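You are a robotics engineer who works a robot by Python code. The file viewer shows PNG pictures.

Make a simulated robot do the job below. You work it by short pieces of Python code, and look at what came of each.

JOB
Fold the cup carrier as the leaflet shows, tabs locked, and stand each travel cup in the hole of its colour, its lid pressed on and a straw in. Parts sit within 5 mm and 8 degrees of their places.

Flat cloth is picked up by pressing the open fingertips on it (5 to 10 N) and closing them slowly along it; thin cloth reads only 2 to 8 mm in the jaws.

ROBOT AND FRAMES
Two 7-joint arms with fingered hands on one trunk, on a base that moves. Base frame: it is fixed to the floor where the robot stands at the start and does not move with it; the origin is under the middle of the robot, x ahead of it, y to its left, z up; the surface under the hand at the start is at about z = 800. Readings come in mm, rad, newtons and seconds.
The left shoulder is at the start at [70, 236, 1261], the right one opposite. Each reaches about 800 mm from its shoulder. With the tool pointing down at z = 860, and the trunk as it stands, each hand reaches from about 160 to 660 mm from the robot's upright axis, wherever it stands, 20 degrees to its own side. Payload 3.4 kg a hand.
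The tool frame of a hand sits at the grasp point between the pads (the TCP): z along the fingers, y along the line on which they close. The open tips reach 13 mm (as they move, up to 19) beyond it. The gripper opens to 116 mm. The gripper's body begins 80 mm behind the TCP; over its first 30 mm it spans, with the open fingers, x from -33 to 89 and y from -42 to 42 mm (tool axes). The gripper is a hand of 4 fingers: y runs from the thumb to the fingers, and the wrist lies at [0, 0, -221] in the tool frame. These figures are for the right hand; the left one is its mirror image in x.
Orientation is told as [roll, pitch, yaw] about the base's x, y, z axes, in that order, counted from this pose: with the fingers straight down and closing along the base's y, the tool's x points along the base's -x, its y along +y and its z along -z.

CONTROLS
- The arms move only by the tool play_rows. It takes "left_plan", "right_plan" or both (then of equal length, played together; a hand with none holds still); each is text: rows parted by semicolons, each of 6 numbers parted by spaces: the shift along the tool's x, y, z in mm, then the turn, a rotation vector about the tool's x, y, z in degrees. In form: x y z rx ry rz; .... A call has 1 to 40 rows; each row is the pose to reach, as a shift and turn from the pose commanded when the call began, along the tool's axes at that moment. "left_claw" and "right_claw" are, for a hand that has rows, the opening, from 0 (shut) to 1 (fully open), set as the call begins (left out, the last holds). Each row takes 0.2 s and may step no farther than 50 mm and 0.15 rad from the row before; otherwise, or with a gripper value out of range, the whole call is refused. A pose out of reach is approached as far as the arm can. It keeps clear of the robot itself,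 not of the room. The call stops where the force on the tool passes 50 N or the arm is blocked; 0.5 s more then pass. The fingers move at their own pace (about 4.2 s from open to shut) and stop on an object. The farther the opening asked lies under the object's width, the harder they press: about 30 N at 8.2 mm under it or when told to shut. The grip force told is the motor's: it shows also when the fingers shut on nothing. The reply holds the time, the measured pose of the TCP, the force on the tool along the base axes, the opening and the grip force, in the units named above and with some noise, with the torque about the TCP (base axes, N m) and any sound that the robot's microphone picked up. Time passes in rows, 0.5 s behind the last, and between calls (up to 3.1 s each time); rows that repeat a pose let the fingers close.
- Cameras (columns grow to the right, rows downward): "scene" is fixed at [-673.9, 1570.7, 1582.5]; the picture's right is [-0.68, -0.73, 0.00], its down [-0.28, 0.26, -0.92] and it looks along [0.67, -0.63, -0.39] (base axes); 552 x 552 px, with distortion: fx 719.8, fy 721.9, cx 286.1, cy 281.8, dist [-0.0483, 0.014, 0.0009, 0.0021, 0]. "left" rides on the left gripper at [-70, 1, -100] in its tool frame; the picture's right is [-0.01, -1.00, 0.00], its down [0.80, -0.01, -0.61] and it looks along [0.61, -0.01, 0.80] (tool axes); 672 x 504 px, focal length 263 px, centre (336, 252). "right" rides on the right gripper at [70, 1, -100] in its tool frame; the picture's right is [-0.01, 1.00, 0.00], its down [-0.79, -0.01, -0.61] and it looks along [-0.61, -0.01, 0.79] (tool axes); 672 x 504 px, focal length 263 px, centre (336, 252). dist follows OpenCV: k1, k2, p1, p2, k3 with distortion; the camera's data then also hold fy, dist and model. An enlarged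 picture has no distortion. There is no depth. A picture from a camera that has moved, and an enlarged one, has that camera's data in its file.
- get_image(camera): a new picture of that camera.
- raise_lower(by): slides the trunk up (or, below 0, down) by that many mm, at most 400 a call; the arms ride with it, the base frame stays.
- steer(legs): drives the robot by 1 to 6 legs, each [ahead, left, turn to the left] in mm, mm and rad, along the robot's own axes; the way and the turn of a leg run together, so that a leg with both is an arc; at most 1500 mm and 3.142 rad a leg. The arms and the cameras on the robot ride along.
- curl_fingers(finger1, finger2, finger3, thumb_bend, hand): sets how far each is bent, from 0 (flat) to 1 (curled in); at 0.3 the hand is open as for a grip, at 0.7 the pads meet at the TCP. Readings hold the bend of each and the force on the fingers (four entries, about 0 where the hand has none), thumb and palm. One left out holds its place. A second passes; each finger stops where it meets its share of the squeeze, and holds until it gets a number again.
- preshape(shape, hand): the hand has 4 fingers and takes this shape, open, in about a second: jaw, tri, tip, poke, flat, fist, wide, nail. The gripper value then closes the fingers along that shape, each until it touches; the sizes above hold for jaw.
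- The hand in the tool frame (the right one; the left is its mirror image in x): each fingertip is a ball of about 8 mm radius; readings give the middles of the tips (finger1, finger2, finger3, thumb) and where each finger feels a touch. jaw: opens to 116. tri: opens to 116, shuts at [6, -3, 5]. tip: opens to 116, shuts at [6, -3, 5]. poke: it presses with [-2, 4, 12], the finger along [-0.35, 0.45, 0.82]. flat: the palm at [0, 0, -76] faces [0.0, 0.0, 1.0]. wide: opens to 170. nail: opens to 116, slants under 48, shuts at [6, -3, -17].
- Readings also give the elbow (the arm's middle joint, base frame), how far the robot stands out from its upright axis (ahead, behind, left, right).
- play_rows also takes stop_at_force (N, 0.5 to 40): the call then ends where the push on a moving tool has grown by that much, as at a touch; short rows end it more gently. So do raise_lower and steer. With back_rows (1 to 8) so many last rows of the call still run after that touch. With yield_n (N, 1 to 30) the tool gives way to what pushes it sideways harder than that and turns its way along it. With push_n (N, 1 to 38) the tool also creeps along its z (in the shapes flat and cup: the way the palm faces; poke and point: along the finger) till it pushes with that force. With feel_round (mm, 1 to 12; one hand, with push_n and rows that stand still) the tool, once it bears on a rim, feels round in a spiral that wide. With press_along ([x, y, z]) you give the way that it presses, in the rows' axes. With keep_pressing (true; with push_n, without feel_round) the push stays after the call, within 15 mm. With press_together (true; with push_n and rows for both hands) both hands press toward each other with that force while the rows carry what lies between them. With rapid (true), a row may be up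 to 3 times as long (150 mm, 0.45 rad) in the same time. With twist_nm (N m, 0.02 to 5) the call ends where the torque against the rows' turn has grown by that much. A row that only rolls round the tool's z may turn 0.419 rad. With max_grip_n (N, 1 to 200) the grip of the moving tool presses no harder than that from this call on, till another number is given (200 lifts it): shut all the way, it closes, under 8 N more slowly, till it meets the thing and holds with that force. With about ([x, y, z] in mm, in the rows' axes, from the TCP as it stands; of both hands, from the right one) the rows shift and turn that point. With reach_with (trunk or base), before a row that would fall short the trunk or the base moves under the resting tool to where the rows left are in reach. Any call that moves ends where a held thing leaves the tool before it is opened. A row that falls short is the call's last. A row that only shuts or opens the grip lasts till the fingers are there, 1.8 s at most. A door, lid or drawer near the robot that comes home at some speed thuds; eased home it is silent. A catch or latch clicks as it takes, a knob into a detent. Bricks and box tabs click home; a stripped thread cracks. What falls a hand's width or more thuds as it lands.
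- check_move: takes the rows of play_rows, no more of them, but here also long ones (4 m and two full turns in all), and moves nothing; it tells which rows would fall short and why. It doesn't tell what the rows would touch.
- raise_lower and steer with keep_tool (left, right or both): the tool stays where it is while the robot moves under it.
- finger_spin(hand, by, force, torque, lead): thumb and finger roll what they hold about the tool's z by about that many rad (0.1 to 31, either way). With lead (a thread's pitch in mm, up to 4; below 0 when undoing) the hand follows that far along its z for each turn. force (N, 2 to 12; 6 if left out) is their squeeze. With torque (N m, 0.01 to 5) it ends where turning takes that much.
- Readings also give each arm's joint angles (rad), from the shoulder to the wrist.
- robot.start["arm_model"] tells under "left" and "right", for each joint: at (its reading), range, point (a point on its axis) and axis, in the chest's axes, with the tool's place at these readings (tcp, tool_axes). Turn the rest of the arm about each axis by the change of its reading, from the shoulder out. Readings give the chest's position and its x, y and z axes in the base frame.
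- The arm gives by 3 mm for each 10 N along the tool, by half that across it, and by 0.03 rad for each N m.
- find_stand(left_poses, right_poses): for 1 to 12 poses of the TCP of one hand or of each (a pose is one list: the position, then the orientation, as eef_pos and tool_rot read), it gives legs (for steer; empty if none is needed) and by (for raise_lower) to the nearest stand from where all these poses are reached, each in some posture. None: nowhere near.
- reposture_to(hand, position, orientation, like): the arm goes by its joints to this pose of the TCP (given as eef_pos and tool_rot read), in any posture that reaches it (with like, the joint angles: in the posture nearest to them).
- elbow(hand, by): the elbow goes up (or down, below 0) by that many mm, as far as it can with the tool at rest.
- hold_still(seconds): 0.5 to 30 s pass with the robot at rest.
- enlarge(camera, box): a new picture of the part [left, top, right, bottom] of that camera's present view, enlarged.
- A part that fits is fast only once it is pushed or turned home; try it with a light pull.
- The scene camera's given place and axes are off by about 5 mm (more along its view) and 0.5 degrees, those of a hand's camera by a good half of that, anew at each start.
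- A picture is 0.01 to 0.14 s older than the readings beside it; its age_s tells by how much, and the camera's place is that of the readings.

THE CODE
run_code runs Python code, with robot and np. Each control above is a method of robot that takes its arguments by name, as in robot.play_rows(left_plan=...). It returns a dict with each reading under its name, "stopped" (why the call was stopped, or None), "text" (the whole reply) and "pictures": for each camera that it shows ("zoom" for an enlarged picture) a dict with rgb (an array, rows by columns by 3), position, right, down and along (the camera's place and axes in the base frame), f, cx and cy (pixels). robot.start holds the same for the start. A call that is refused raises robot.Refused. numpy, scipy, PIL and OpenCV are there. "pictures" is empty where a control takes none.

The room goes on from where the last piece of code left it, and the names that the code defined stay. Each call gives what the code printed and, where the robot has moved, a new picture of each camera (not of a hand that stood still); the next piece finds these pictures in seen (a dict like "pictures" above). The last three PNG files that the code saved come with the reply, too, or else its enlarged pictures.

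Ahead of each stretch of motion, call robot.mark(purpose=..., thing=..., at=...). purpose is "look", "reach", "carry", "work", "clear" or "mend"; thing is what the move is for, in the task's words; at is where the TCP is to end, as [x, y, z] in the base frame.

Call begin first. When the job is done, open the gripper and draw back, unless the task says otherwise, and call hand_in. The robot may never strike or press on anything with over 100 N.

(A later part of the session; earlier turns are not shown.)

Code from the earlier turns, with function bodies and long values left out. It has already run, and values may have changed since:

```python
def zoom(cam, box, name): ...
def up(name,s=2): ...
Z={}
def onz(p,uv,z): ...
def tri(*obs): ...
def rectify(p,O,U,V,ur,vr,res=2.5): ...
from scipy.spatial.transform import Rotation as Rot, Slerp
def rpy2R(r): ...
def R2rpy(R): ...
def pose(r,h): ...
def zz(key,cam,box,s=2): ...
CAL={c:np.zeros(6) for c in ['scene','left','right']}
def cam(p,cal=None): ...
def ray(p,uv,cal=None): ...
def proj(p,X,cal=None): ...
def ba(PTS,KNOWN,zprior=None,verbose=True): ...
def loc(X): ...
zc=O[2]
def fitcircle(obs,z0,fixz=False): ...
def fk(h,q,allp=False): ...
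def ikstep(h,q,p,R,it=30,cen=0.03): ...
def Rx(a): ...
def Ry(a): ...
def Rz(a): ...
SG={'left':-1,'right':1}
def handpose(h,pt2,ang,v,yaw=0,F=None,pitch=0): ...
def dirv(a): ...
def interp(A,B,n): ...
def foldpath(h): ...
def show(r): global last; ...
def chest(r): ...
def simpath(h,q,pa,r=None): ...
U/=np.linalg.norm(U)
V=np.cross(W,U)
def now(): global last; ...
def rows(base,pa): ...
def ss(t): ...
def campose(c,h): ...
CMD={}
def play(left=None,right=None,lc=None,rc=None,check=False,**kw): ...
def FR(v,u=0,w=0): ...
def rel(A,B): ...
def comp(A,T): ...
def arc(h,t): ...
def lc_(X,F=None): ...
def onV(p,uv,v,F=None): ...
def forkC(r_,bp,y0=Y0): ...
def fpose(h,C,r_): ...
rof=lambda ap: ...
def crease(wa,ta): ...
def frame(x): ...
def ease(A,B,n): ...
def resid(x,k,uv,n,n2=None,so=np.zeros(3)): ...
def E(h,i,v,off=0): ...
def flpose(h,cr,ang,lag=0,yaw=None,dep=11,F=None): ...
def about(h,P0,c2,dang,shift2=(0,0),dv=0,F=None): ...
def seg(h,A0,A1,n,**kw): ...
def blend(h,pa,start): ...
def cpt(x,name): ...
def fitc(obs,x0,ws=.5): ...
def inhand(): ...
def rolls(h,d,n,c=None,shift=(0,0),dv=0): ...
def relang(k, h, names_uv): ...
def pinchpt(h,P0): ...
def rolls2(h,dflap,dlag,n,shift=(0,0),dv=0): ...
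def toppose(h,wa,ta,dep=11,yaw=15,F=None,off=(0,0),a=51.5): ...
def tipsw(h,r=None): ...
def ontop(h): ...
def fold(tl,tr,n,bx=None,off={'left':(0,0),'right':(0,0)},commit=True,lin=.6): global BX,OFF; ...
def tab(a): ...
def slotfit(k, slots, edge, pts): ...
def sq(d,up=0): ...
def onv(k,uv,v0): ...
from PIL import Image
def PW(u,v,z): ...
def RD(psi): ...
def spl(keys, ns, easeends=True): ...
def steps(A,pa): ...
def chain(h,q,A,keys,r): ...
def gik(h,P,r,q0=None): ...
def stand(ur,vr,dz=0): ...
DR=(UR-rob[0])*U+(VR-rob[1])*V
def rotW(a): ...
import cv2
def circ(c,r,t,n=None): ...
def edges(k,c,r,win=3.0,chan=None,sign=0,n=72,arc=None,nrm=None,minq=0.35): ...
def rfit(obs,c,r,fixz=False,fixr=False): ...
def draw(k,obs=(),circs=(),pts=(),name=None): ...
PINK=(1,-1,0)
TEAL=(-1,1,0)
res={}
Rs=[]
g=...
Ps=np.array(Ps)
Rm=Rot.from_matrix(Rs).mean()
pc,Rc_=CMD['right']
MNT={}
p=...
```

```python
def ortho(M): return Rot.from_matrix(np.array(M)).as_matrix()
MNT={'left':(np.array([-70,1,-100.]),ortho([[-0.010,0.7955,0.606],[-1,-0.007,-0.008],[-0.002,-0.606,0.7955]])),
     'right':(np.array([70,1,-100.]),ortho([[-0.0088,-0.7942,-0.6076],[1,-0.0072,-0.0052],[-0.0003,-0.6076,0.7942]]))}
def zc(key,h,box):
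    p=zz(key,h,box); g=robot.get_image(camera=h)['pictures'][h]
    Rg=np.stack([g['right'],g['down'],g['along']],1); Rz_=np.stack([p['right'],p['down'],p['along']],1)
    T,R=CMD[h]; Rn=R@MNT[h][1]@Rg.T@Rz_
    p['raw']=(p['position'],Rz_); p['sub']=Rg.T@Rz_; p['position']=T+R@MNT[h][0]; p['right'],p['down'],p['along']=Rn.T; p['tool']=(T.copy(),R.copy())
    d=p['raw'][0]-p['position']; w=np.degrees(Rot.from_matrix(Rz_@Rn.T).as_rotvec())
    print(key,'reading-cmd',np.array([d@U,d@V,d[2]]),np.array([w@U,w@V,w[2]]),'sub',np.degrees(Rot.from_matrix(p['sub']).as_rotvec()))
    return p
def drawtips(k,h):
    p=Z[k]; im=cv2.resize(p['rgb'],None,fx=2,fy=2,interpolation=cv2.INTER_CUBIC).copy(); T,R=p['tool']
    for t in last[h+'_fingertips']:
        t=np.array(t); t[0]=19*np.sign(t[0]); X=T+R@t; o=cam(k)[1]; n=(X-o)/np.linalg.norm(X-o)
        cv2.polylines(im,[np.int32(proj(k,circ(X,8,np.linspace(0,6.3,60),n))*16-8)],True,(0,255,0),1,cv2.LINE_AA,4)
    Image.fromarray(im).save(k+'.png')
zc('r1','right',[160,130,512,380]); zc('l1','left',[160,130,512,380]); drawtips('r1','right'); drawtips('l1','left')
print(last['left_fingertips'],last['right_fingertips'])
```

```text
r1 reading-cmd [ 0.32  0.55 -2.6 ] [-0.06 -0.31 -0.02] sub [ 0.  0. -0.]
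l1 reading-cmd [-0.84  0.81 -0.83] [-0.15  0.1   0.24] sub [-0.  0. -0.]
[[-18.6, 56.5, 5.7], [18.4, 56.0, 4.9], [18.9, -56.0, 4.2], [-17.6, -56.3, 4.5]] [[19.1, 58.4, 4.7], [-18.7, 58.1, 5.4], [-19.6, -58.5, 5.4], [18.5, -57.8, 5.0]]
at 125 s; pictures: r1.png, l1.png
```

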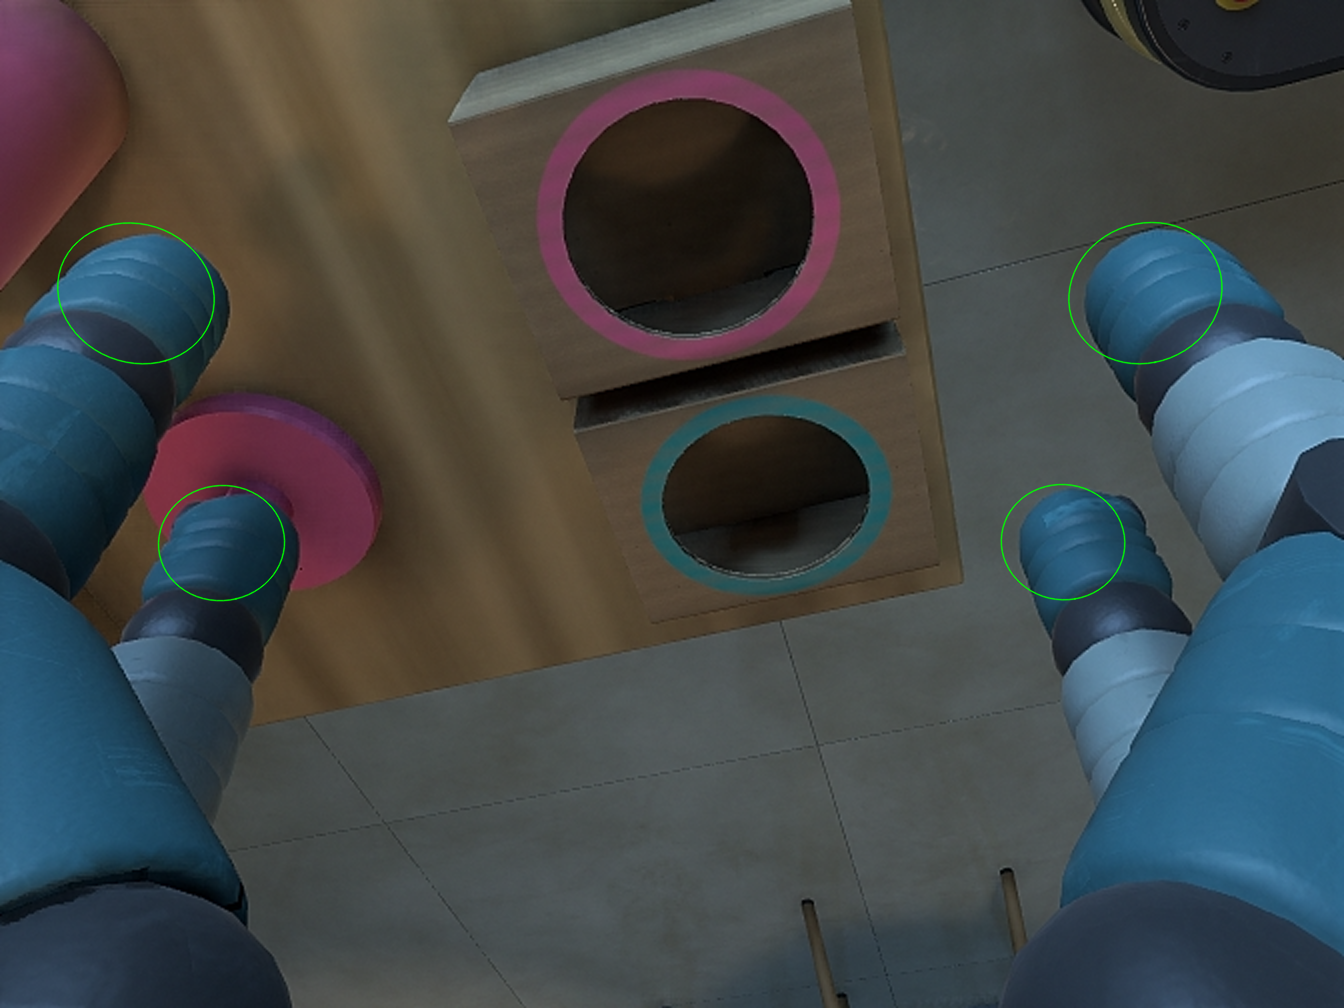

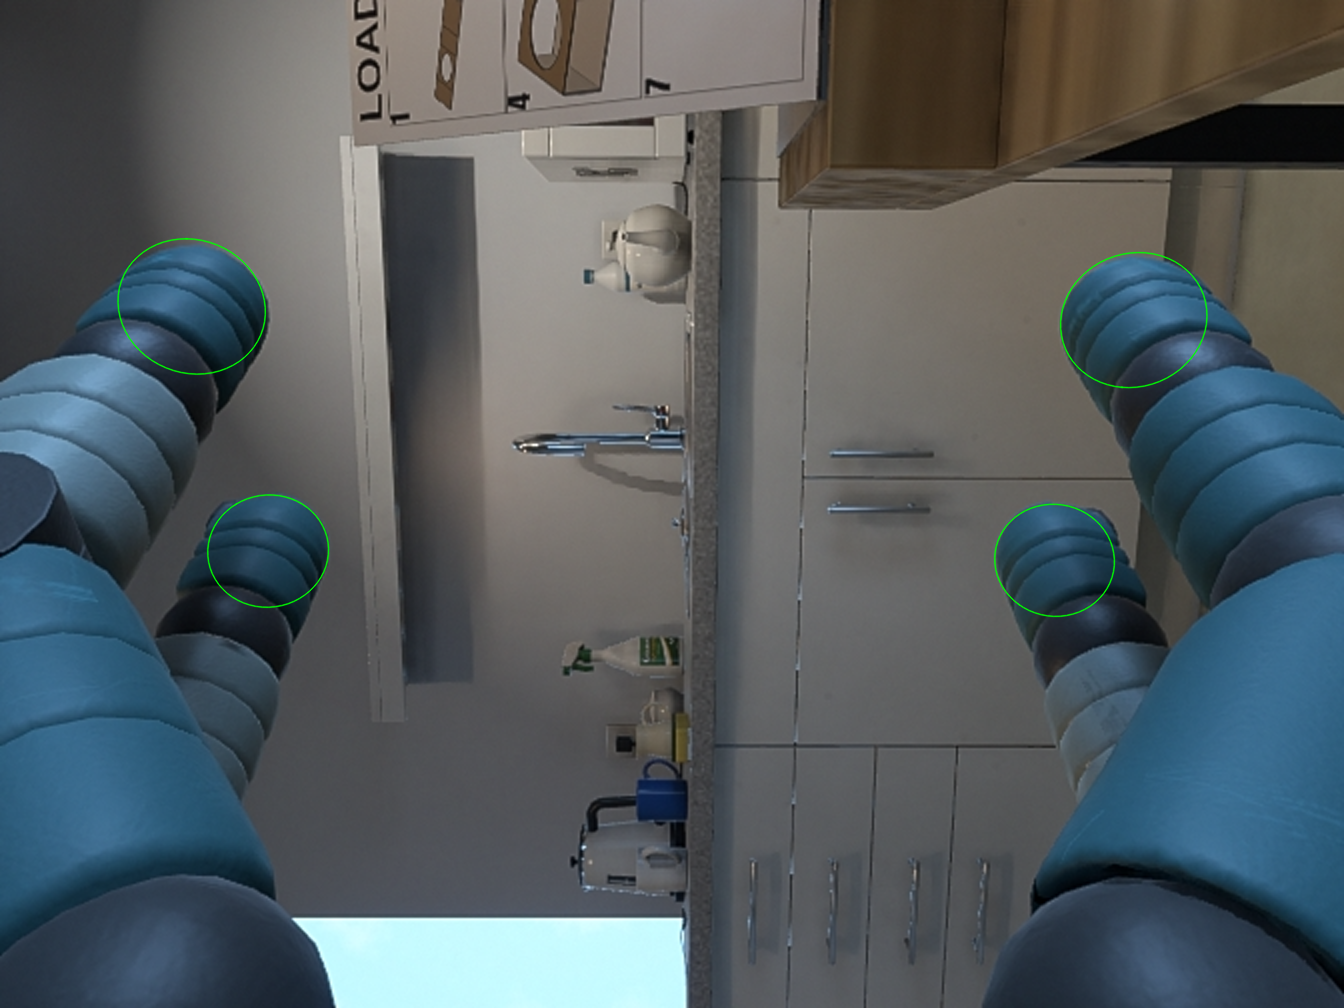

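```python
def cam(p,cal=None):
    if isinstance(p,str): p=Z[p]
    cal=(cal or CAL)[p['cam']]
    Rc=np.stack([p['right'],p['down'],p['along']],1); S=p.get('sub',np.eye(3)); Rg=Rc@S.T
    return p, p['position']+Rg@cal[:3], Rg@Rot.from_rotvec(np.radians(cal[3:])).as_matrix()@S
CAL['right']=CAL['right']+np.array([-2.05,-0.6,0,0,0,0])
zc('rHoles','right',[256,110,436,300]); zc('rPc','right',[0,90,280,300])
for nm,c0,ch in (('phole',PW(40,-21,849),PINK),('thole',PW(-55,-21,849),TEAL)):
    for k in ('rHoles','r1','sCups'):
        c=c0;r_=39.3
        for it in range(2):
            ob=edges(k,c,r_,3.5,ch,-1); c,r_,e=rfit(ob,c,r_,fixz=True)
        res[nm,k]=ob; print(nm,k,loc(c),r_,e,len(ob))
    c,r_,e=rfit(res[nm,'rHoles']+res[nm,'sCups'],c,r_); print(' both',loc(c),c,r_,e); res[nm]=c
c=PW(114,152,915);r_=37.5
for it in range(3):
    ob=edges('rPc',c,r_,3,PINK,-1,arc=(20,170),n=40)+edges('sCups',c,r_,3,PINK,-1,arc=(-50,120),n=40)
    c,r_,e=rfit(ob,c,r_); print(loc(c),c,r_,e)
draw('rPc',ob,[(c,r_),(np.r_[c[:2],800],26)]);draw('sCups',ob,[(c,r_),(np.r_[c[:2],800],26)]); drawtips('r1','right')
```

```text
rHoles reading-cmd [ 0.32  0.55 -2.6 ] [-0.06 -0.31 -0.02] sub [ 0.  0. -0.]
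rPc reading-cmd [ 0.32  0.55 -2.6 ] [-0.06 -0.31 -0.02] sub [ 0.  0. -0.]
phole rHoles [ 41.43 -21.7   46.3 ] 39.649701381941185 0.04188402867891741 72
phole r1 [ 41.43 -21.71  46.3 ] 39.6334142530045 0.060127975292295494 72
phole sCups [ 40.13 -21.28  46.3 ] 39.52750992827054 0.09907728473653435 72
 both [ 41.14 -21.5   45.77] [359.35 562.82 848.47] 39.74516841265633 0.1816051454408255
thole rHoles [-53.71 -22.51  46.3 ] 39.778509563070294 0.08117987050387804 72
thole r1 [-53.71 -22.55  46.3 ] 39.751286348572414 0.11115335145158411 72
thole sCups [-54.39 -21.95  46.3 ] 39.25263519330895 0.0660291281774544 72
 both [-53.89 -22.39  46.17] [331.46 653.66 848.87] 39.74360699777631 0.16003529323649388
[113.06 153.23 111.9 ] [547.32 543.58 914.6 ] 38.81270330804297 0.1249577306755
[113.07 153.27 111.92] [547.36 543.58 914.62] 38.76276540354822 0.11200111733198227
[113.05 153.25 111.91] [547.34 543.59 914.61] 38.807349171948715 0.11113060797823643
at 125 s; pictures: rPc.png, sCups.png, r1.png
```

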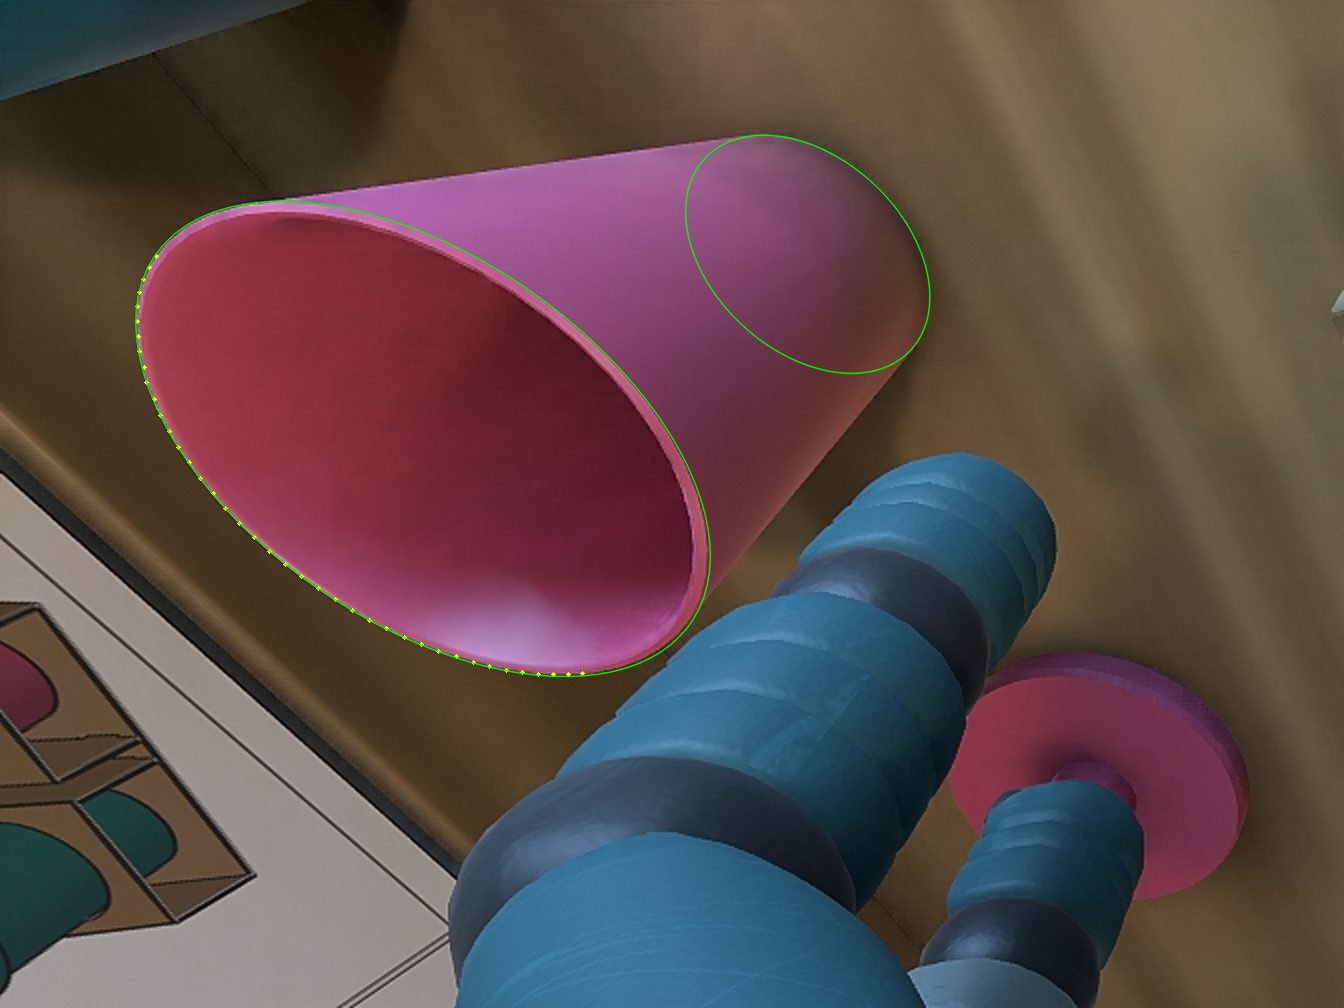

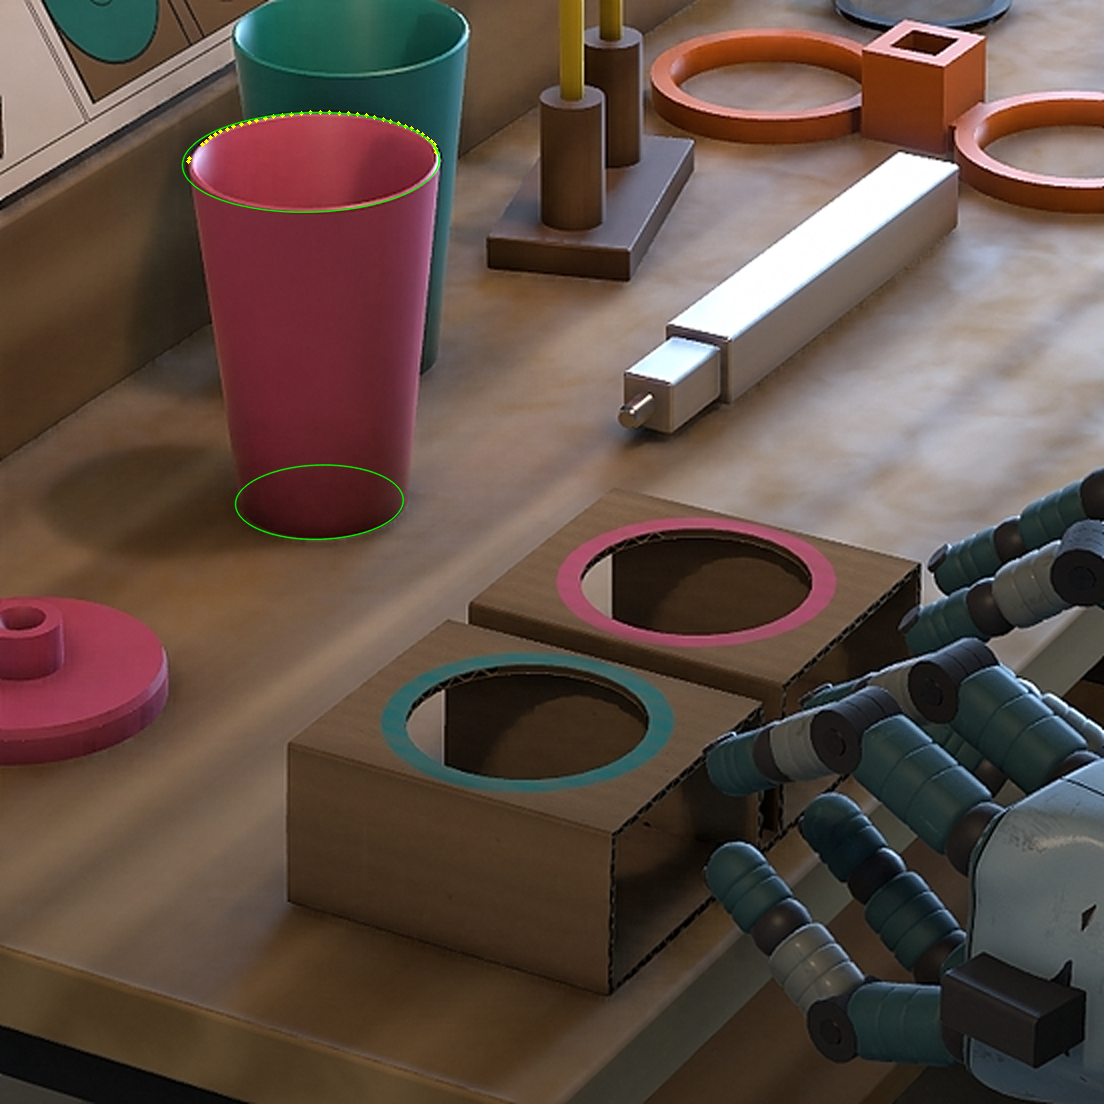

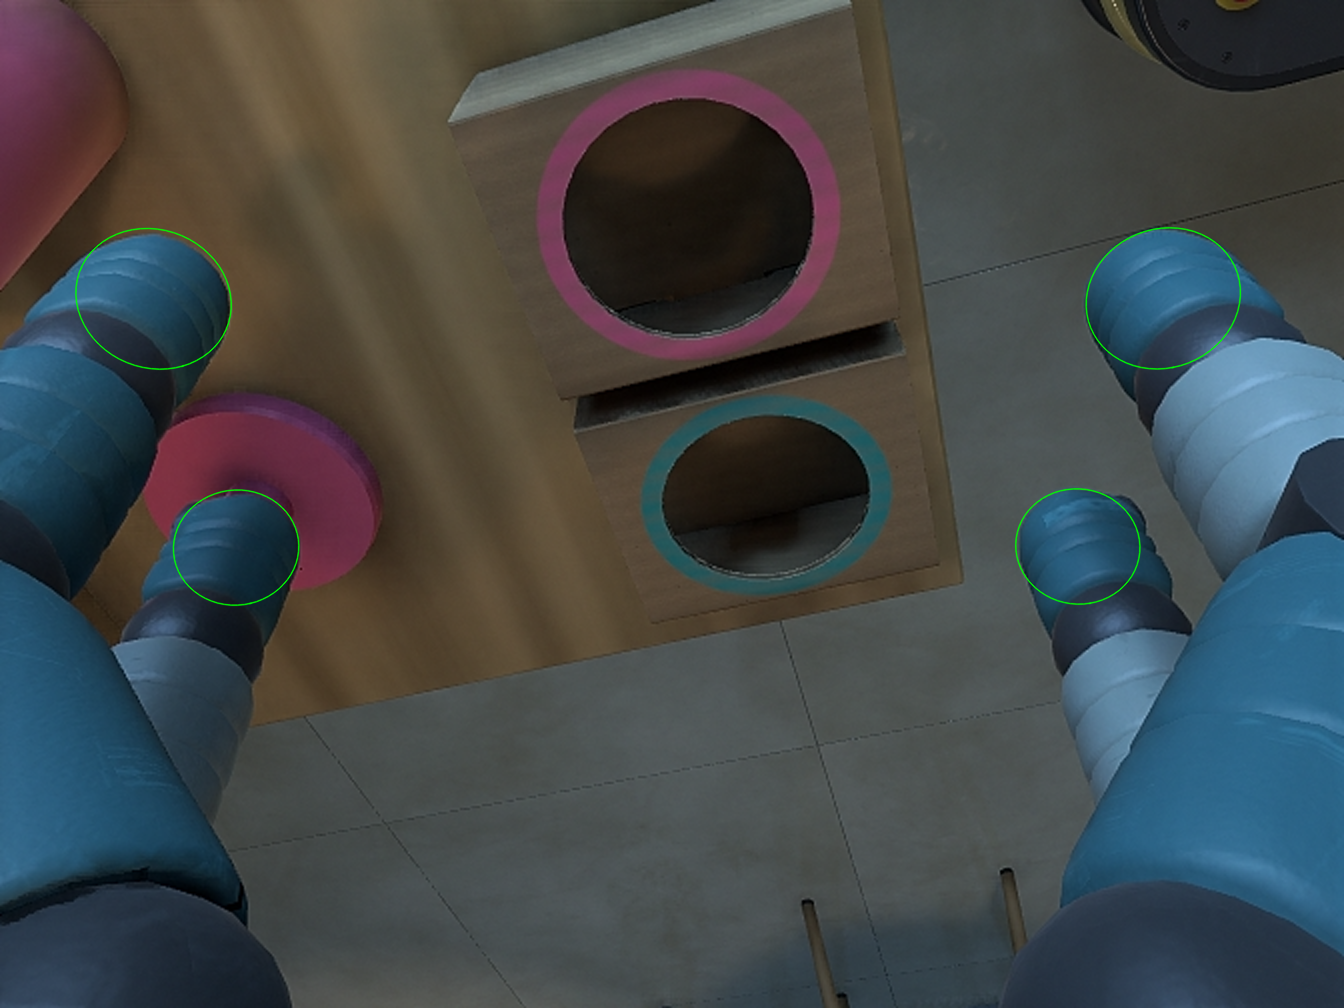

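```python
HOLE={'pink':PW(41.1,-21.5,848.7),'teal':PW(-53.9,-22.4,848.7)}
CUP={'pink':PW(113,152.7,914.6)}
GL=(PW(-225,115,900)-DR,RD(-75))
q,e,m=gik('left',GL,last); q0=np.array(last['left_joint angles']); print(q,e,m); Cp,Cr=chest(last)
path=np.array([loc(Cp+Cr@fk('left',q0+(q-q0)*t)[0]) for t in np.linspace(0,1,9)]); print(path)
assert path[:,0].max()<-170 and path[:,2].min()>35
robot.mark(purpose='reach',thing='pink lid',at=[float(x) for x in GL[0]])
r=robot.reposture_to(hand='left',position=[float(x) for x in GL[0]],orientation=[float(x) for x in R2rpy(GL[1])],like=[float(x) for x in q]); show(r); CMD['left']=GL
```

```text
[ 0.91  0.81 -1.06  1.52  1.14 -1.54  0.86] 4.081873812538106e-06 0.46922840055913073
[[-232.98 -112.19  153.62]
 [-214.4   -92.06  120.73]
 [-201.34  -76.89   91.39]
 [-194.73  -66.33   67.57]
 [-195.27  -59.79   51.23]
 [-203.23  -56.62   44.32]
 [-218.27  -56.2    48.67]
 [-239.21  -58.13   65.94]
 [-264.02  -62.4    97.31]]
t 127.8 stopped None base [-175.4, 446.0, 0.29] chest [-173.5, 446.9, 1261.0]
left uvw [-263.61  -62.85   97.3 ] F [-0.62  0.71  1.3 ] M [-0.01  0.01  0.02] w 96.8 g 0.1 [0.1, 0.0, 0.0, 0.1, 0.0, 0.0] q [0.876, 0.81, -1.03, 1.541, 1.11, -1.555, 0.869]
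right uvw [ 73.7 -23.6 197.1] F [-0.77  0.23  1.3 ] M [-0.01  0.02  0.01] w 99.9 g 0.0 [0.0, 0.0, 0.0, 0.0, 0.0, 0.0] q [0.918, 0.016, -0.588, 1.253, 0.518, -2.018, -2.264]
at 128 s; pictures: scene, left
```

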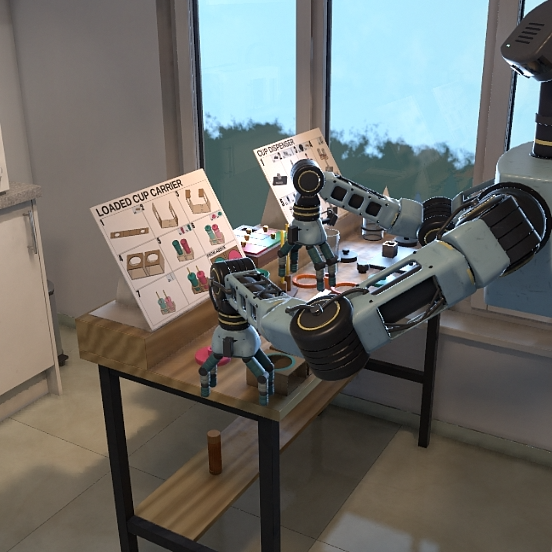

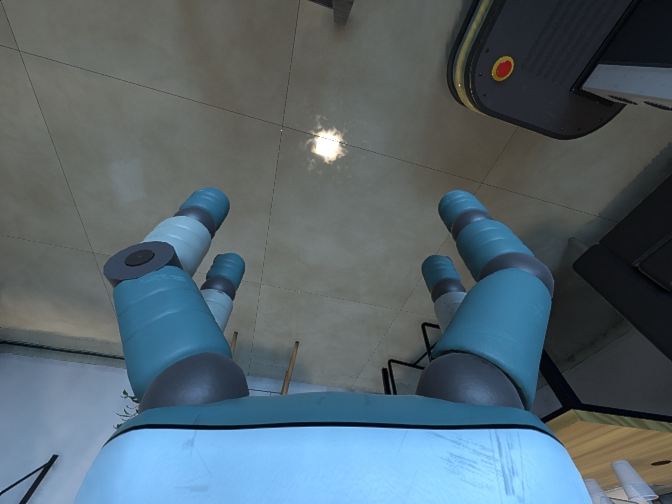

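```python
b0=np.array(last['robot x, y, heading'])
robot.mark(purpose='reach',thing='pink travel cup',at=[float(x) for x in PW(113,152.7,897)])
r=robot.steer(legs=[[float(DR@V),float(-DR@U),0.0]]); show(r)
b1=np.array(r['robot x, y, heading']); Rb=rotW(np.degrees(b1[2]-b0[2]))
print('robot',loc(np.r_[b1[:2],0]))
for h in SG:
    CMD[h]=(Rb@(CMD[h][0]-np.r_[b0[:2],0])+np.r_[b1[:2],0],Rb@CMD[h][1])
    p,R=pose(r,h); print(h,loc(CMD[h][0]),loc(p)-loc(CMD[h][0]),np.degrees(Rot.from_matrix(R@CMD[h][1].T).as_rotvec()))
zc('rA2','right',[100,0,560,345]); zc('rB2','right',[440,100,672,274]); zz('s1','scene',[140,220,380,420])
```

```text
t 130.0 stopped None base [1.8, 456.5, 0.282] chest [9.4, 457.9, 1261.2]
left uvw [-222.25  115.87   96.5 ] F [ 0.48 -0.14  0.4 ] M [ 0.02 -0.02  0.  ] w 96.8 g 0.1 [0.0, 0.0, 0.0, 0.0, 0.0, 0.1] q [0.878, 0.81, -1.03, 1.539, 1.11, -1.555, 0.867]
right uvw [114.91 153.91 196.  ] F [0.  0.  0.4] M [ 0.01 -0.01 -0.02] w 99.9 g 0.0 [0.1, 0.0, 0.1, 0.0, 0.0, 0.0] q [0.918, 0.016, -0.588, 1.251, 0.518, -2.018, -2.264]
robot [  41.33 -394.52 -802.7 ]
left [-219.62  112.58   97.3 ] [-2.63  3.28 -0.8 ] [0.   0.   0.32]
right [119.67 147.87 197.3 ] [-4.77  6.04 -1.3 ] [-0.17  0.05  0.26]
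rA2 reading-cmd [-4.21  7.22 -2.5 ] [-0.17 -0.24  0.32] sub [-0. -0. -0.]
rB2 reading-cmd [-4.21  7.22 -2.5 ] [-0.17 -0.24  0.32] sub [-0. -0. -0.]
at 130 s; pictures: scene, right, left, rA2.png, rB2.png, s1.png
```

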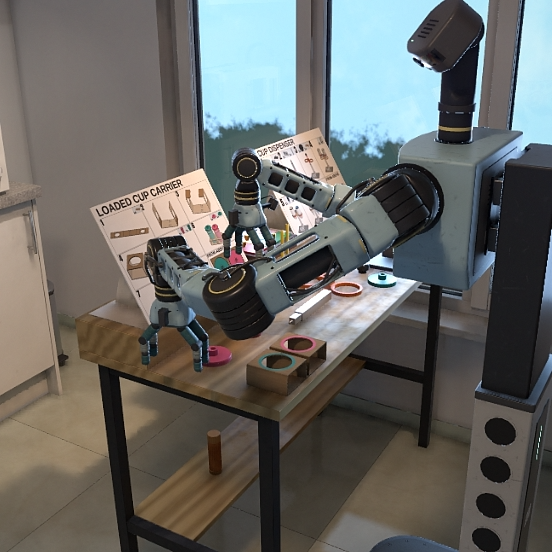

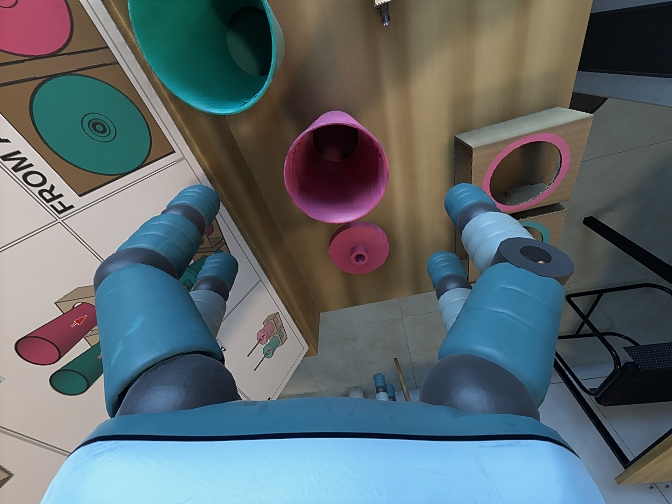

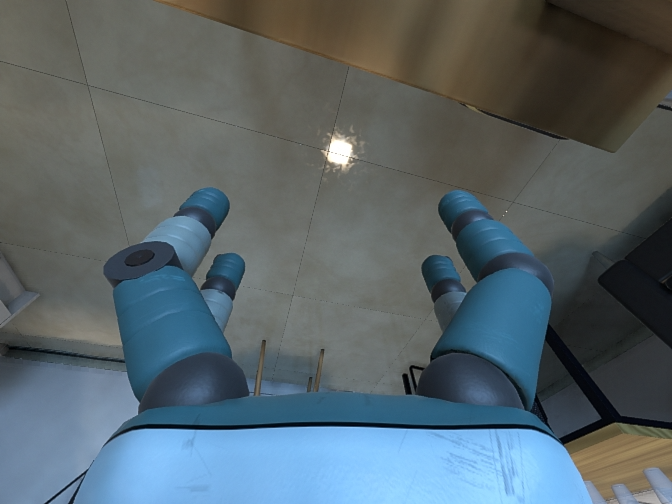

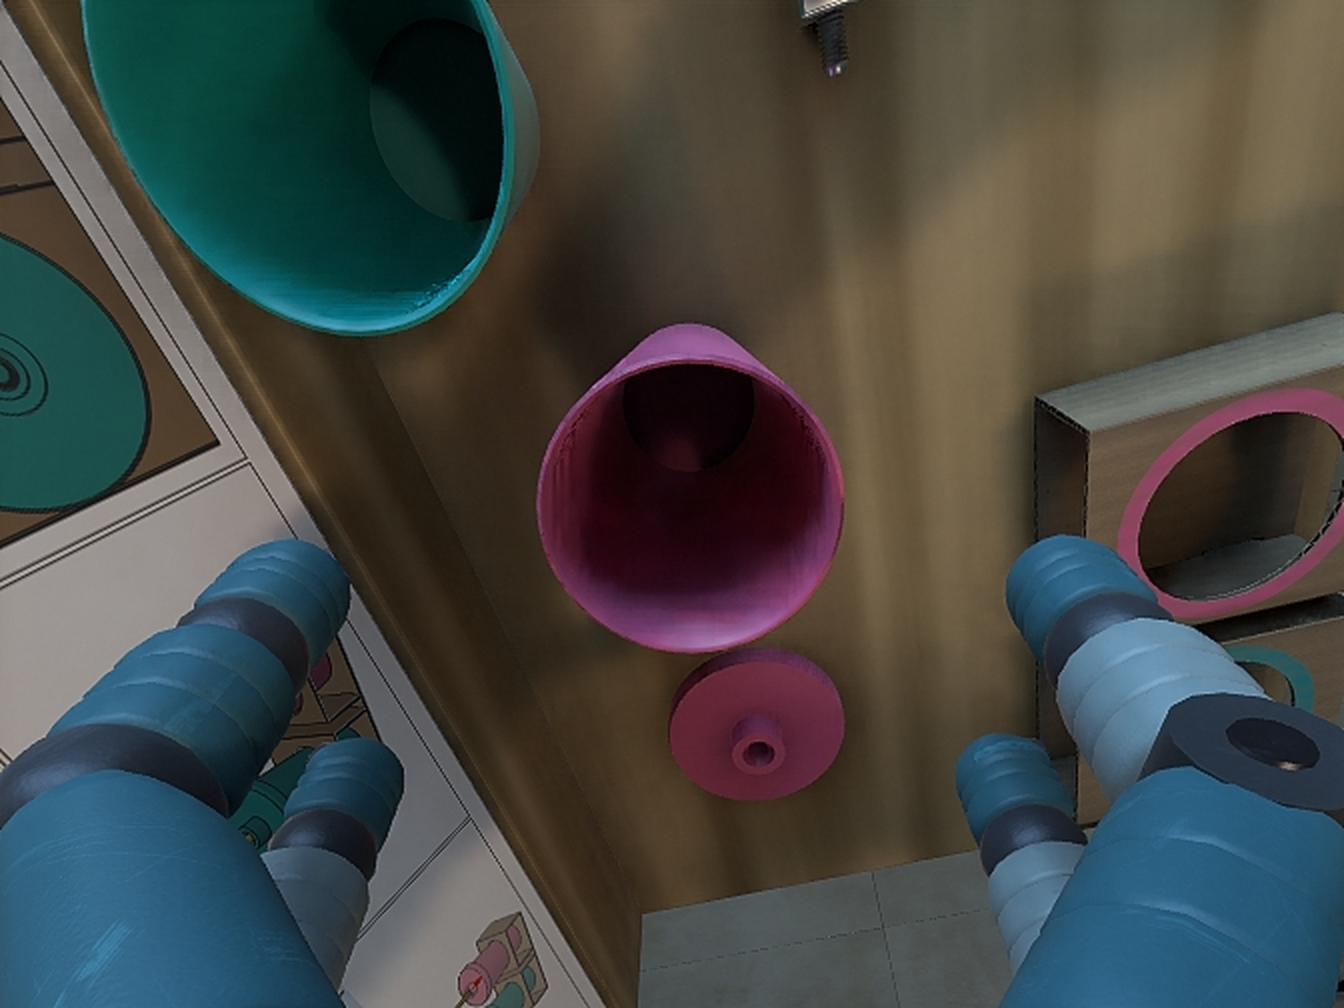

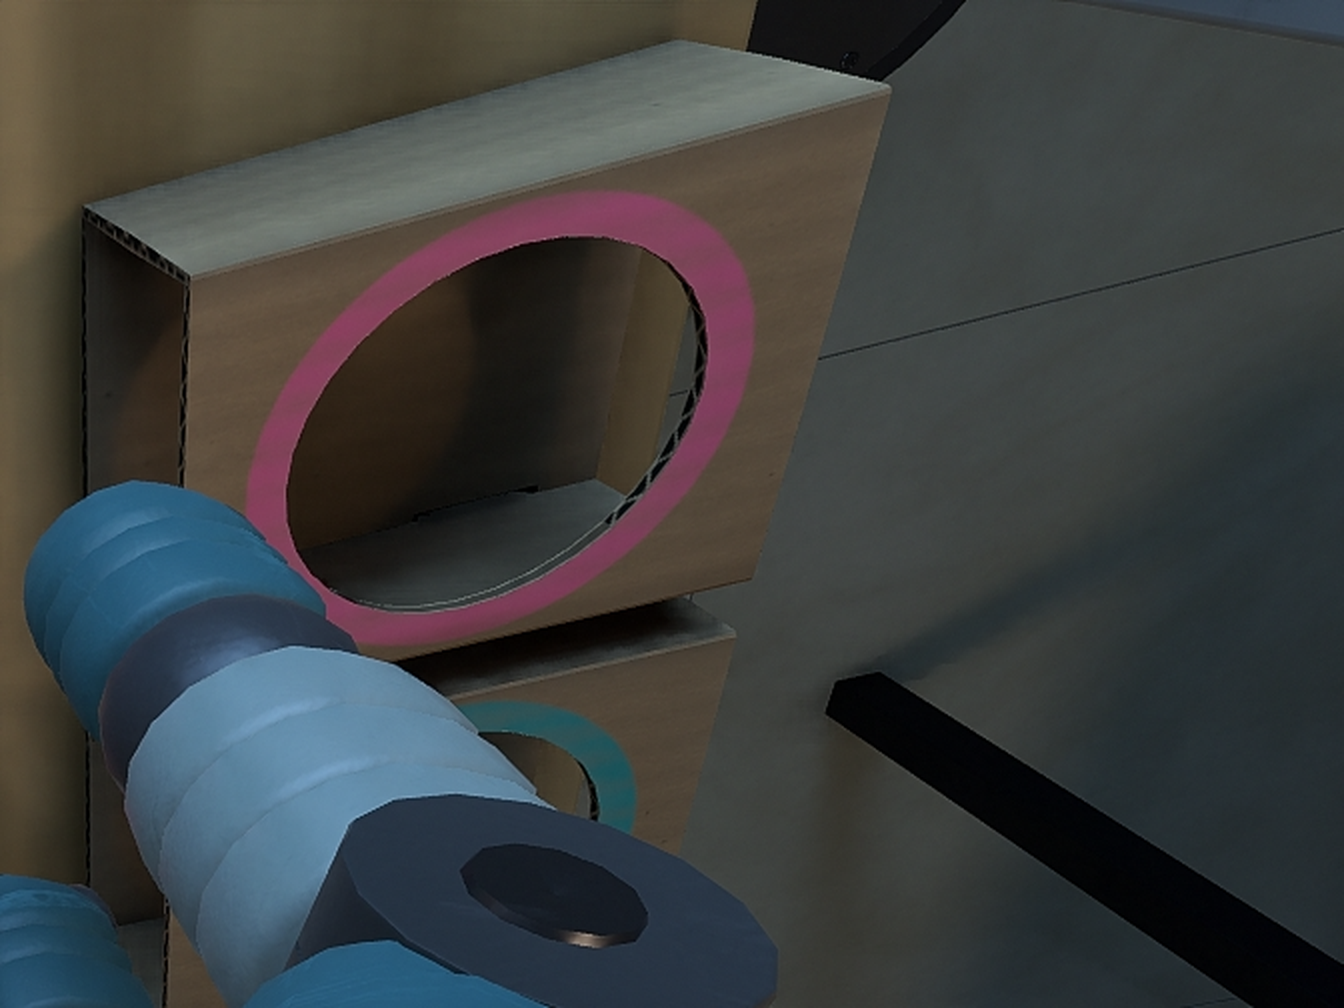

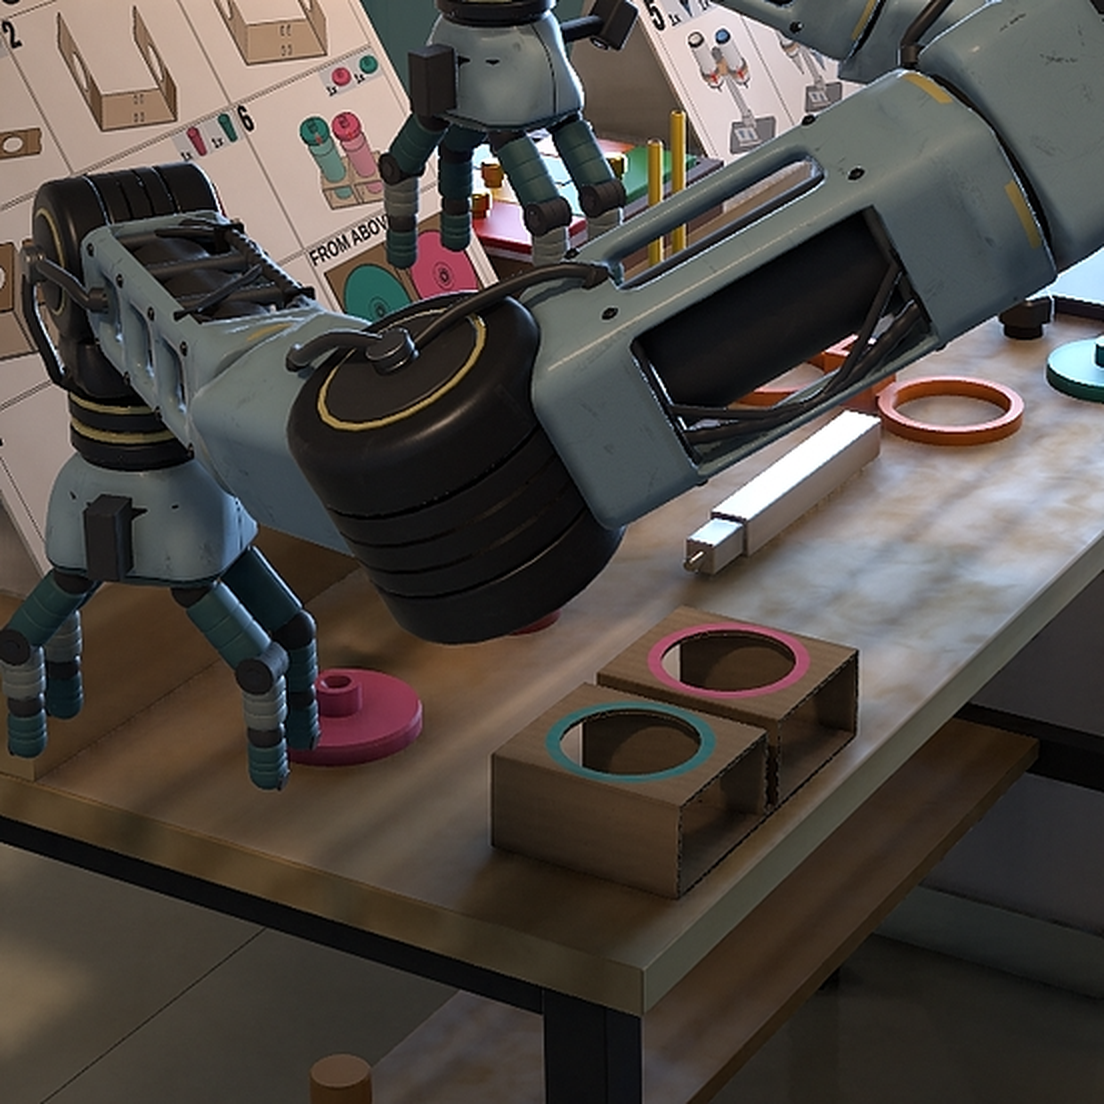

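```python
Rb=rotW(0.37); pr=CMD['right'][0].copy()
for h in SG: CMD[h]=(Rb@(CMD[h][0]-pr)+pr-3.7*U+5.7*V,Rb@CMD[h][1])
zc('rA2','right',[100,0,560,345]); zc('rB2','right',[440,100,672,274]); zc('rC2','right',[266,100,426,285])
def fit1(k,c,r_,ch,sg=-1,arc=None,win=3,fixz=True,fixr=False,n=72,its=3):
    for it in range(its):
        ob=edges(k,c,r_,win,ch,sg,arc=arc,n=n); c,r_,e=rfit(ob,c,r_,fixz=fixz,fixr=fixr)
    print(k,loc(c),'z',round(c[2],2),'r',round(r_,2),'e',round(e,3),len(ob)); return c,r_,ob
c,r_,ob=fit1('rB2',HOLE['pink'],39.6,PINK); print(rfit(ob+res['phole','rHoles'],c,r_))
c1,r1_,ob1=fit1('rC2',CUP['pink'],38.4,PINK,arc=(35,295)); 
ob0=edges('rPc',c1,r1_,3,PINK,-1,arc=(20,170),n=40); x=rfit(ob0+ob1,c1,r1_); print(loc(x[0]),x)
c2,r2_,ob2=fit1('rA2',PW(210,200,914.6),38.4,TEAL,arc=(40,215),win=5,fixr=True)
c3,r3_,ob3=fit1('rC2',PW(-36.5,158.3,809.5),41.5,PINK,arc=(85,255),win=5)
draw('rA2',ob2,[(c2,r2_),(np.r_[c2[:2],800],26)]); draw('rC2',ob1+ob3,[(c1,r1_),(np.r_[c1[:2],800],26),(c3,r3_),(np.r_[c3[:2],800],r3_),(np.r_[c3[:2],825],12)])
```

```text
rA2 reading-cmd [-0.64  1.09 -2.5 ] [-0.17 -0.24 -0.05] sub [-0. -0. -0.]
rB2 reading-cmd [-0.64  1.09 -2.5 ] [-0.17 -0.24 -0.05] sub [-0. -0. -0.]
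rC2 reading-cmd [-0.64  1.09 -2.5 ] [-0.17 -0.24 -0.05] sub [-0. -0. -0.]
rB2 [ 41.54 -21.44  46.  ] z 848.7 r 39.47 e 0.047 65
(array([359.21, 562.76, 848.22]), np.float64(39.69987555211648), np.float64(0.08549682503568386))
rC2 [112.93 152.2  111.9 ] z 914.6 r 38.46 e 0.045 72
[113.47 152.06 113.53] (array([546.31, 542.85, 916.23]), np.float64(38.10927637919103), np.float64(0.06519886484282135))
rA2 [209.43 200.73 111.9 ] z 914.6 r 38.4 e 0.044 65
rC2 [-38.26 160.57   6.8 ] z 809.5 r 41.34 e 0.037 72
at 130 s; pictures: rB2.png, rA2.png, rC2.png
```

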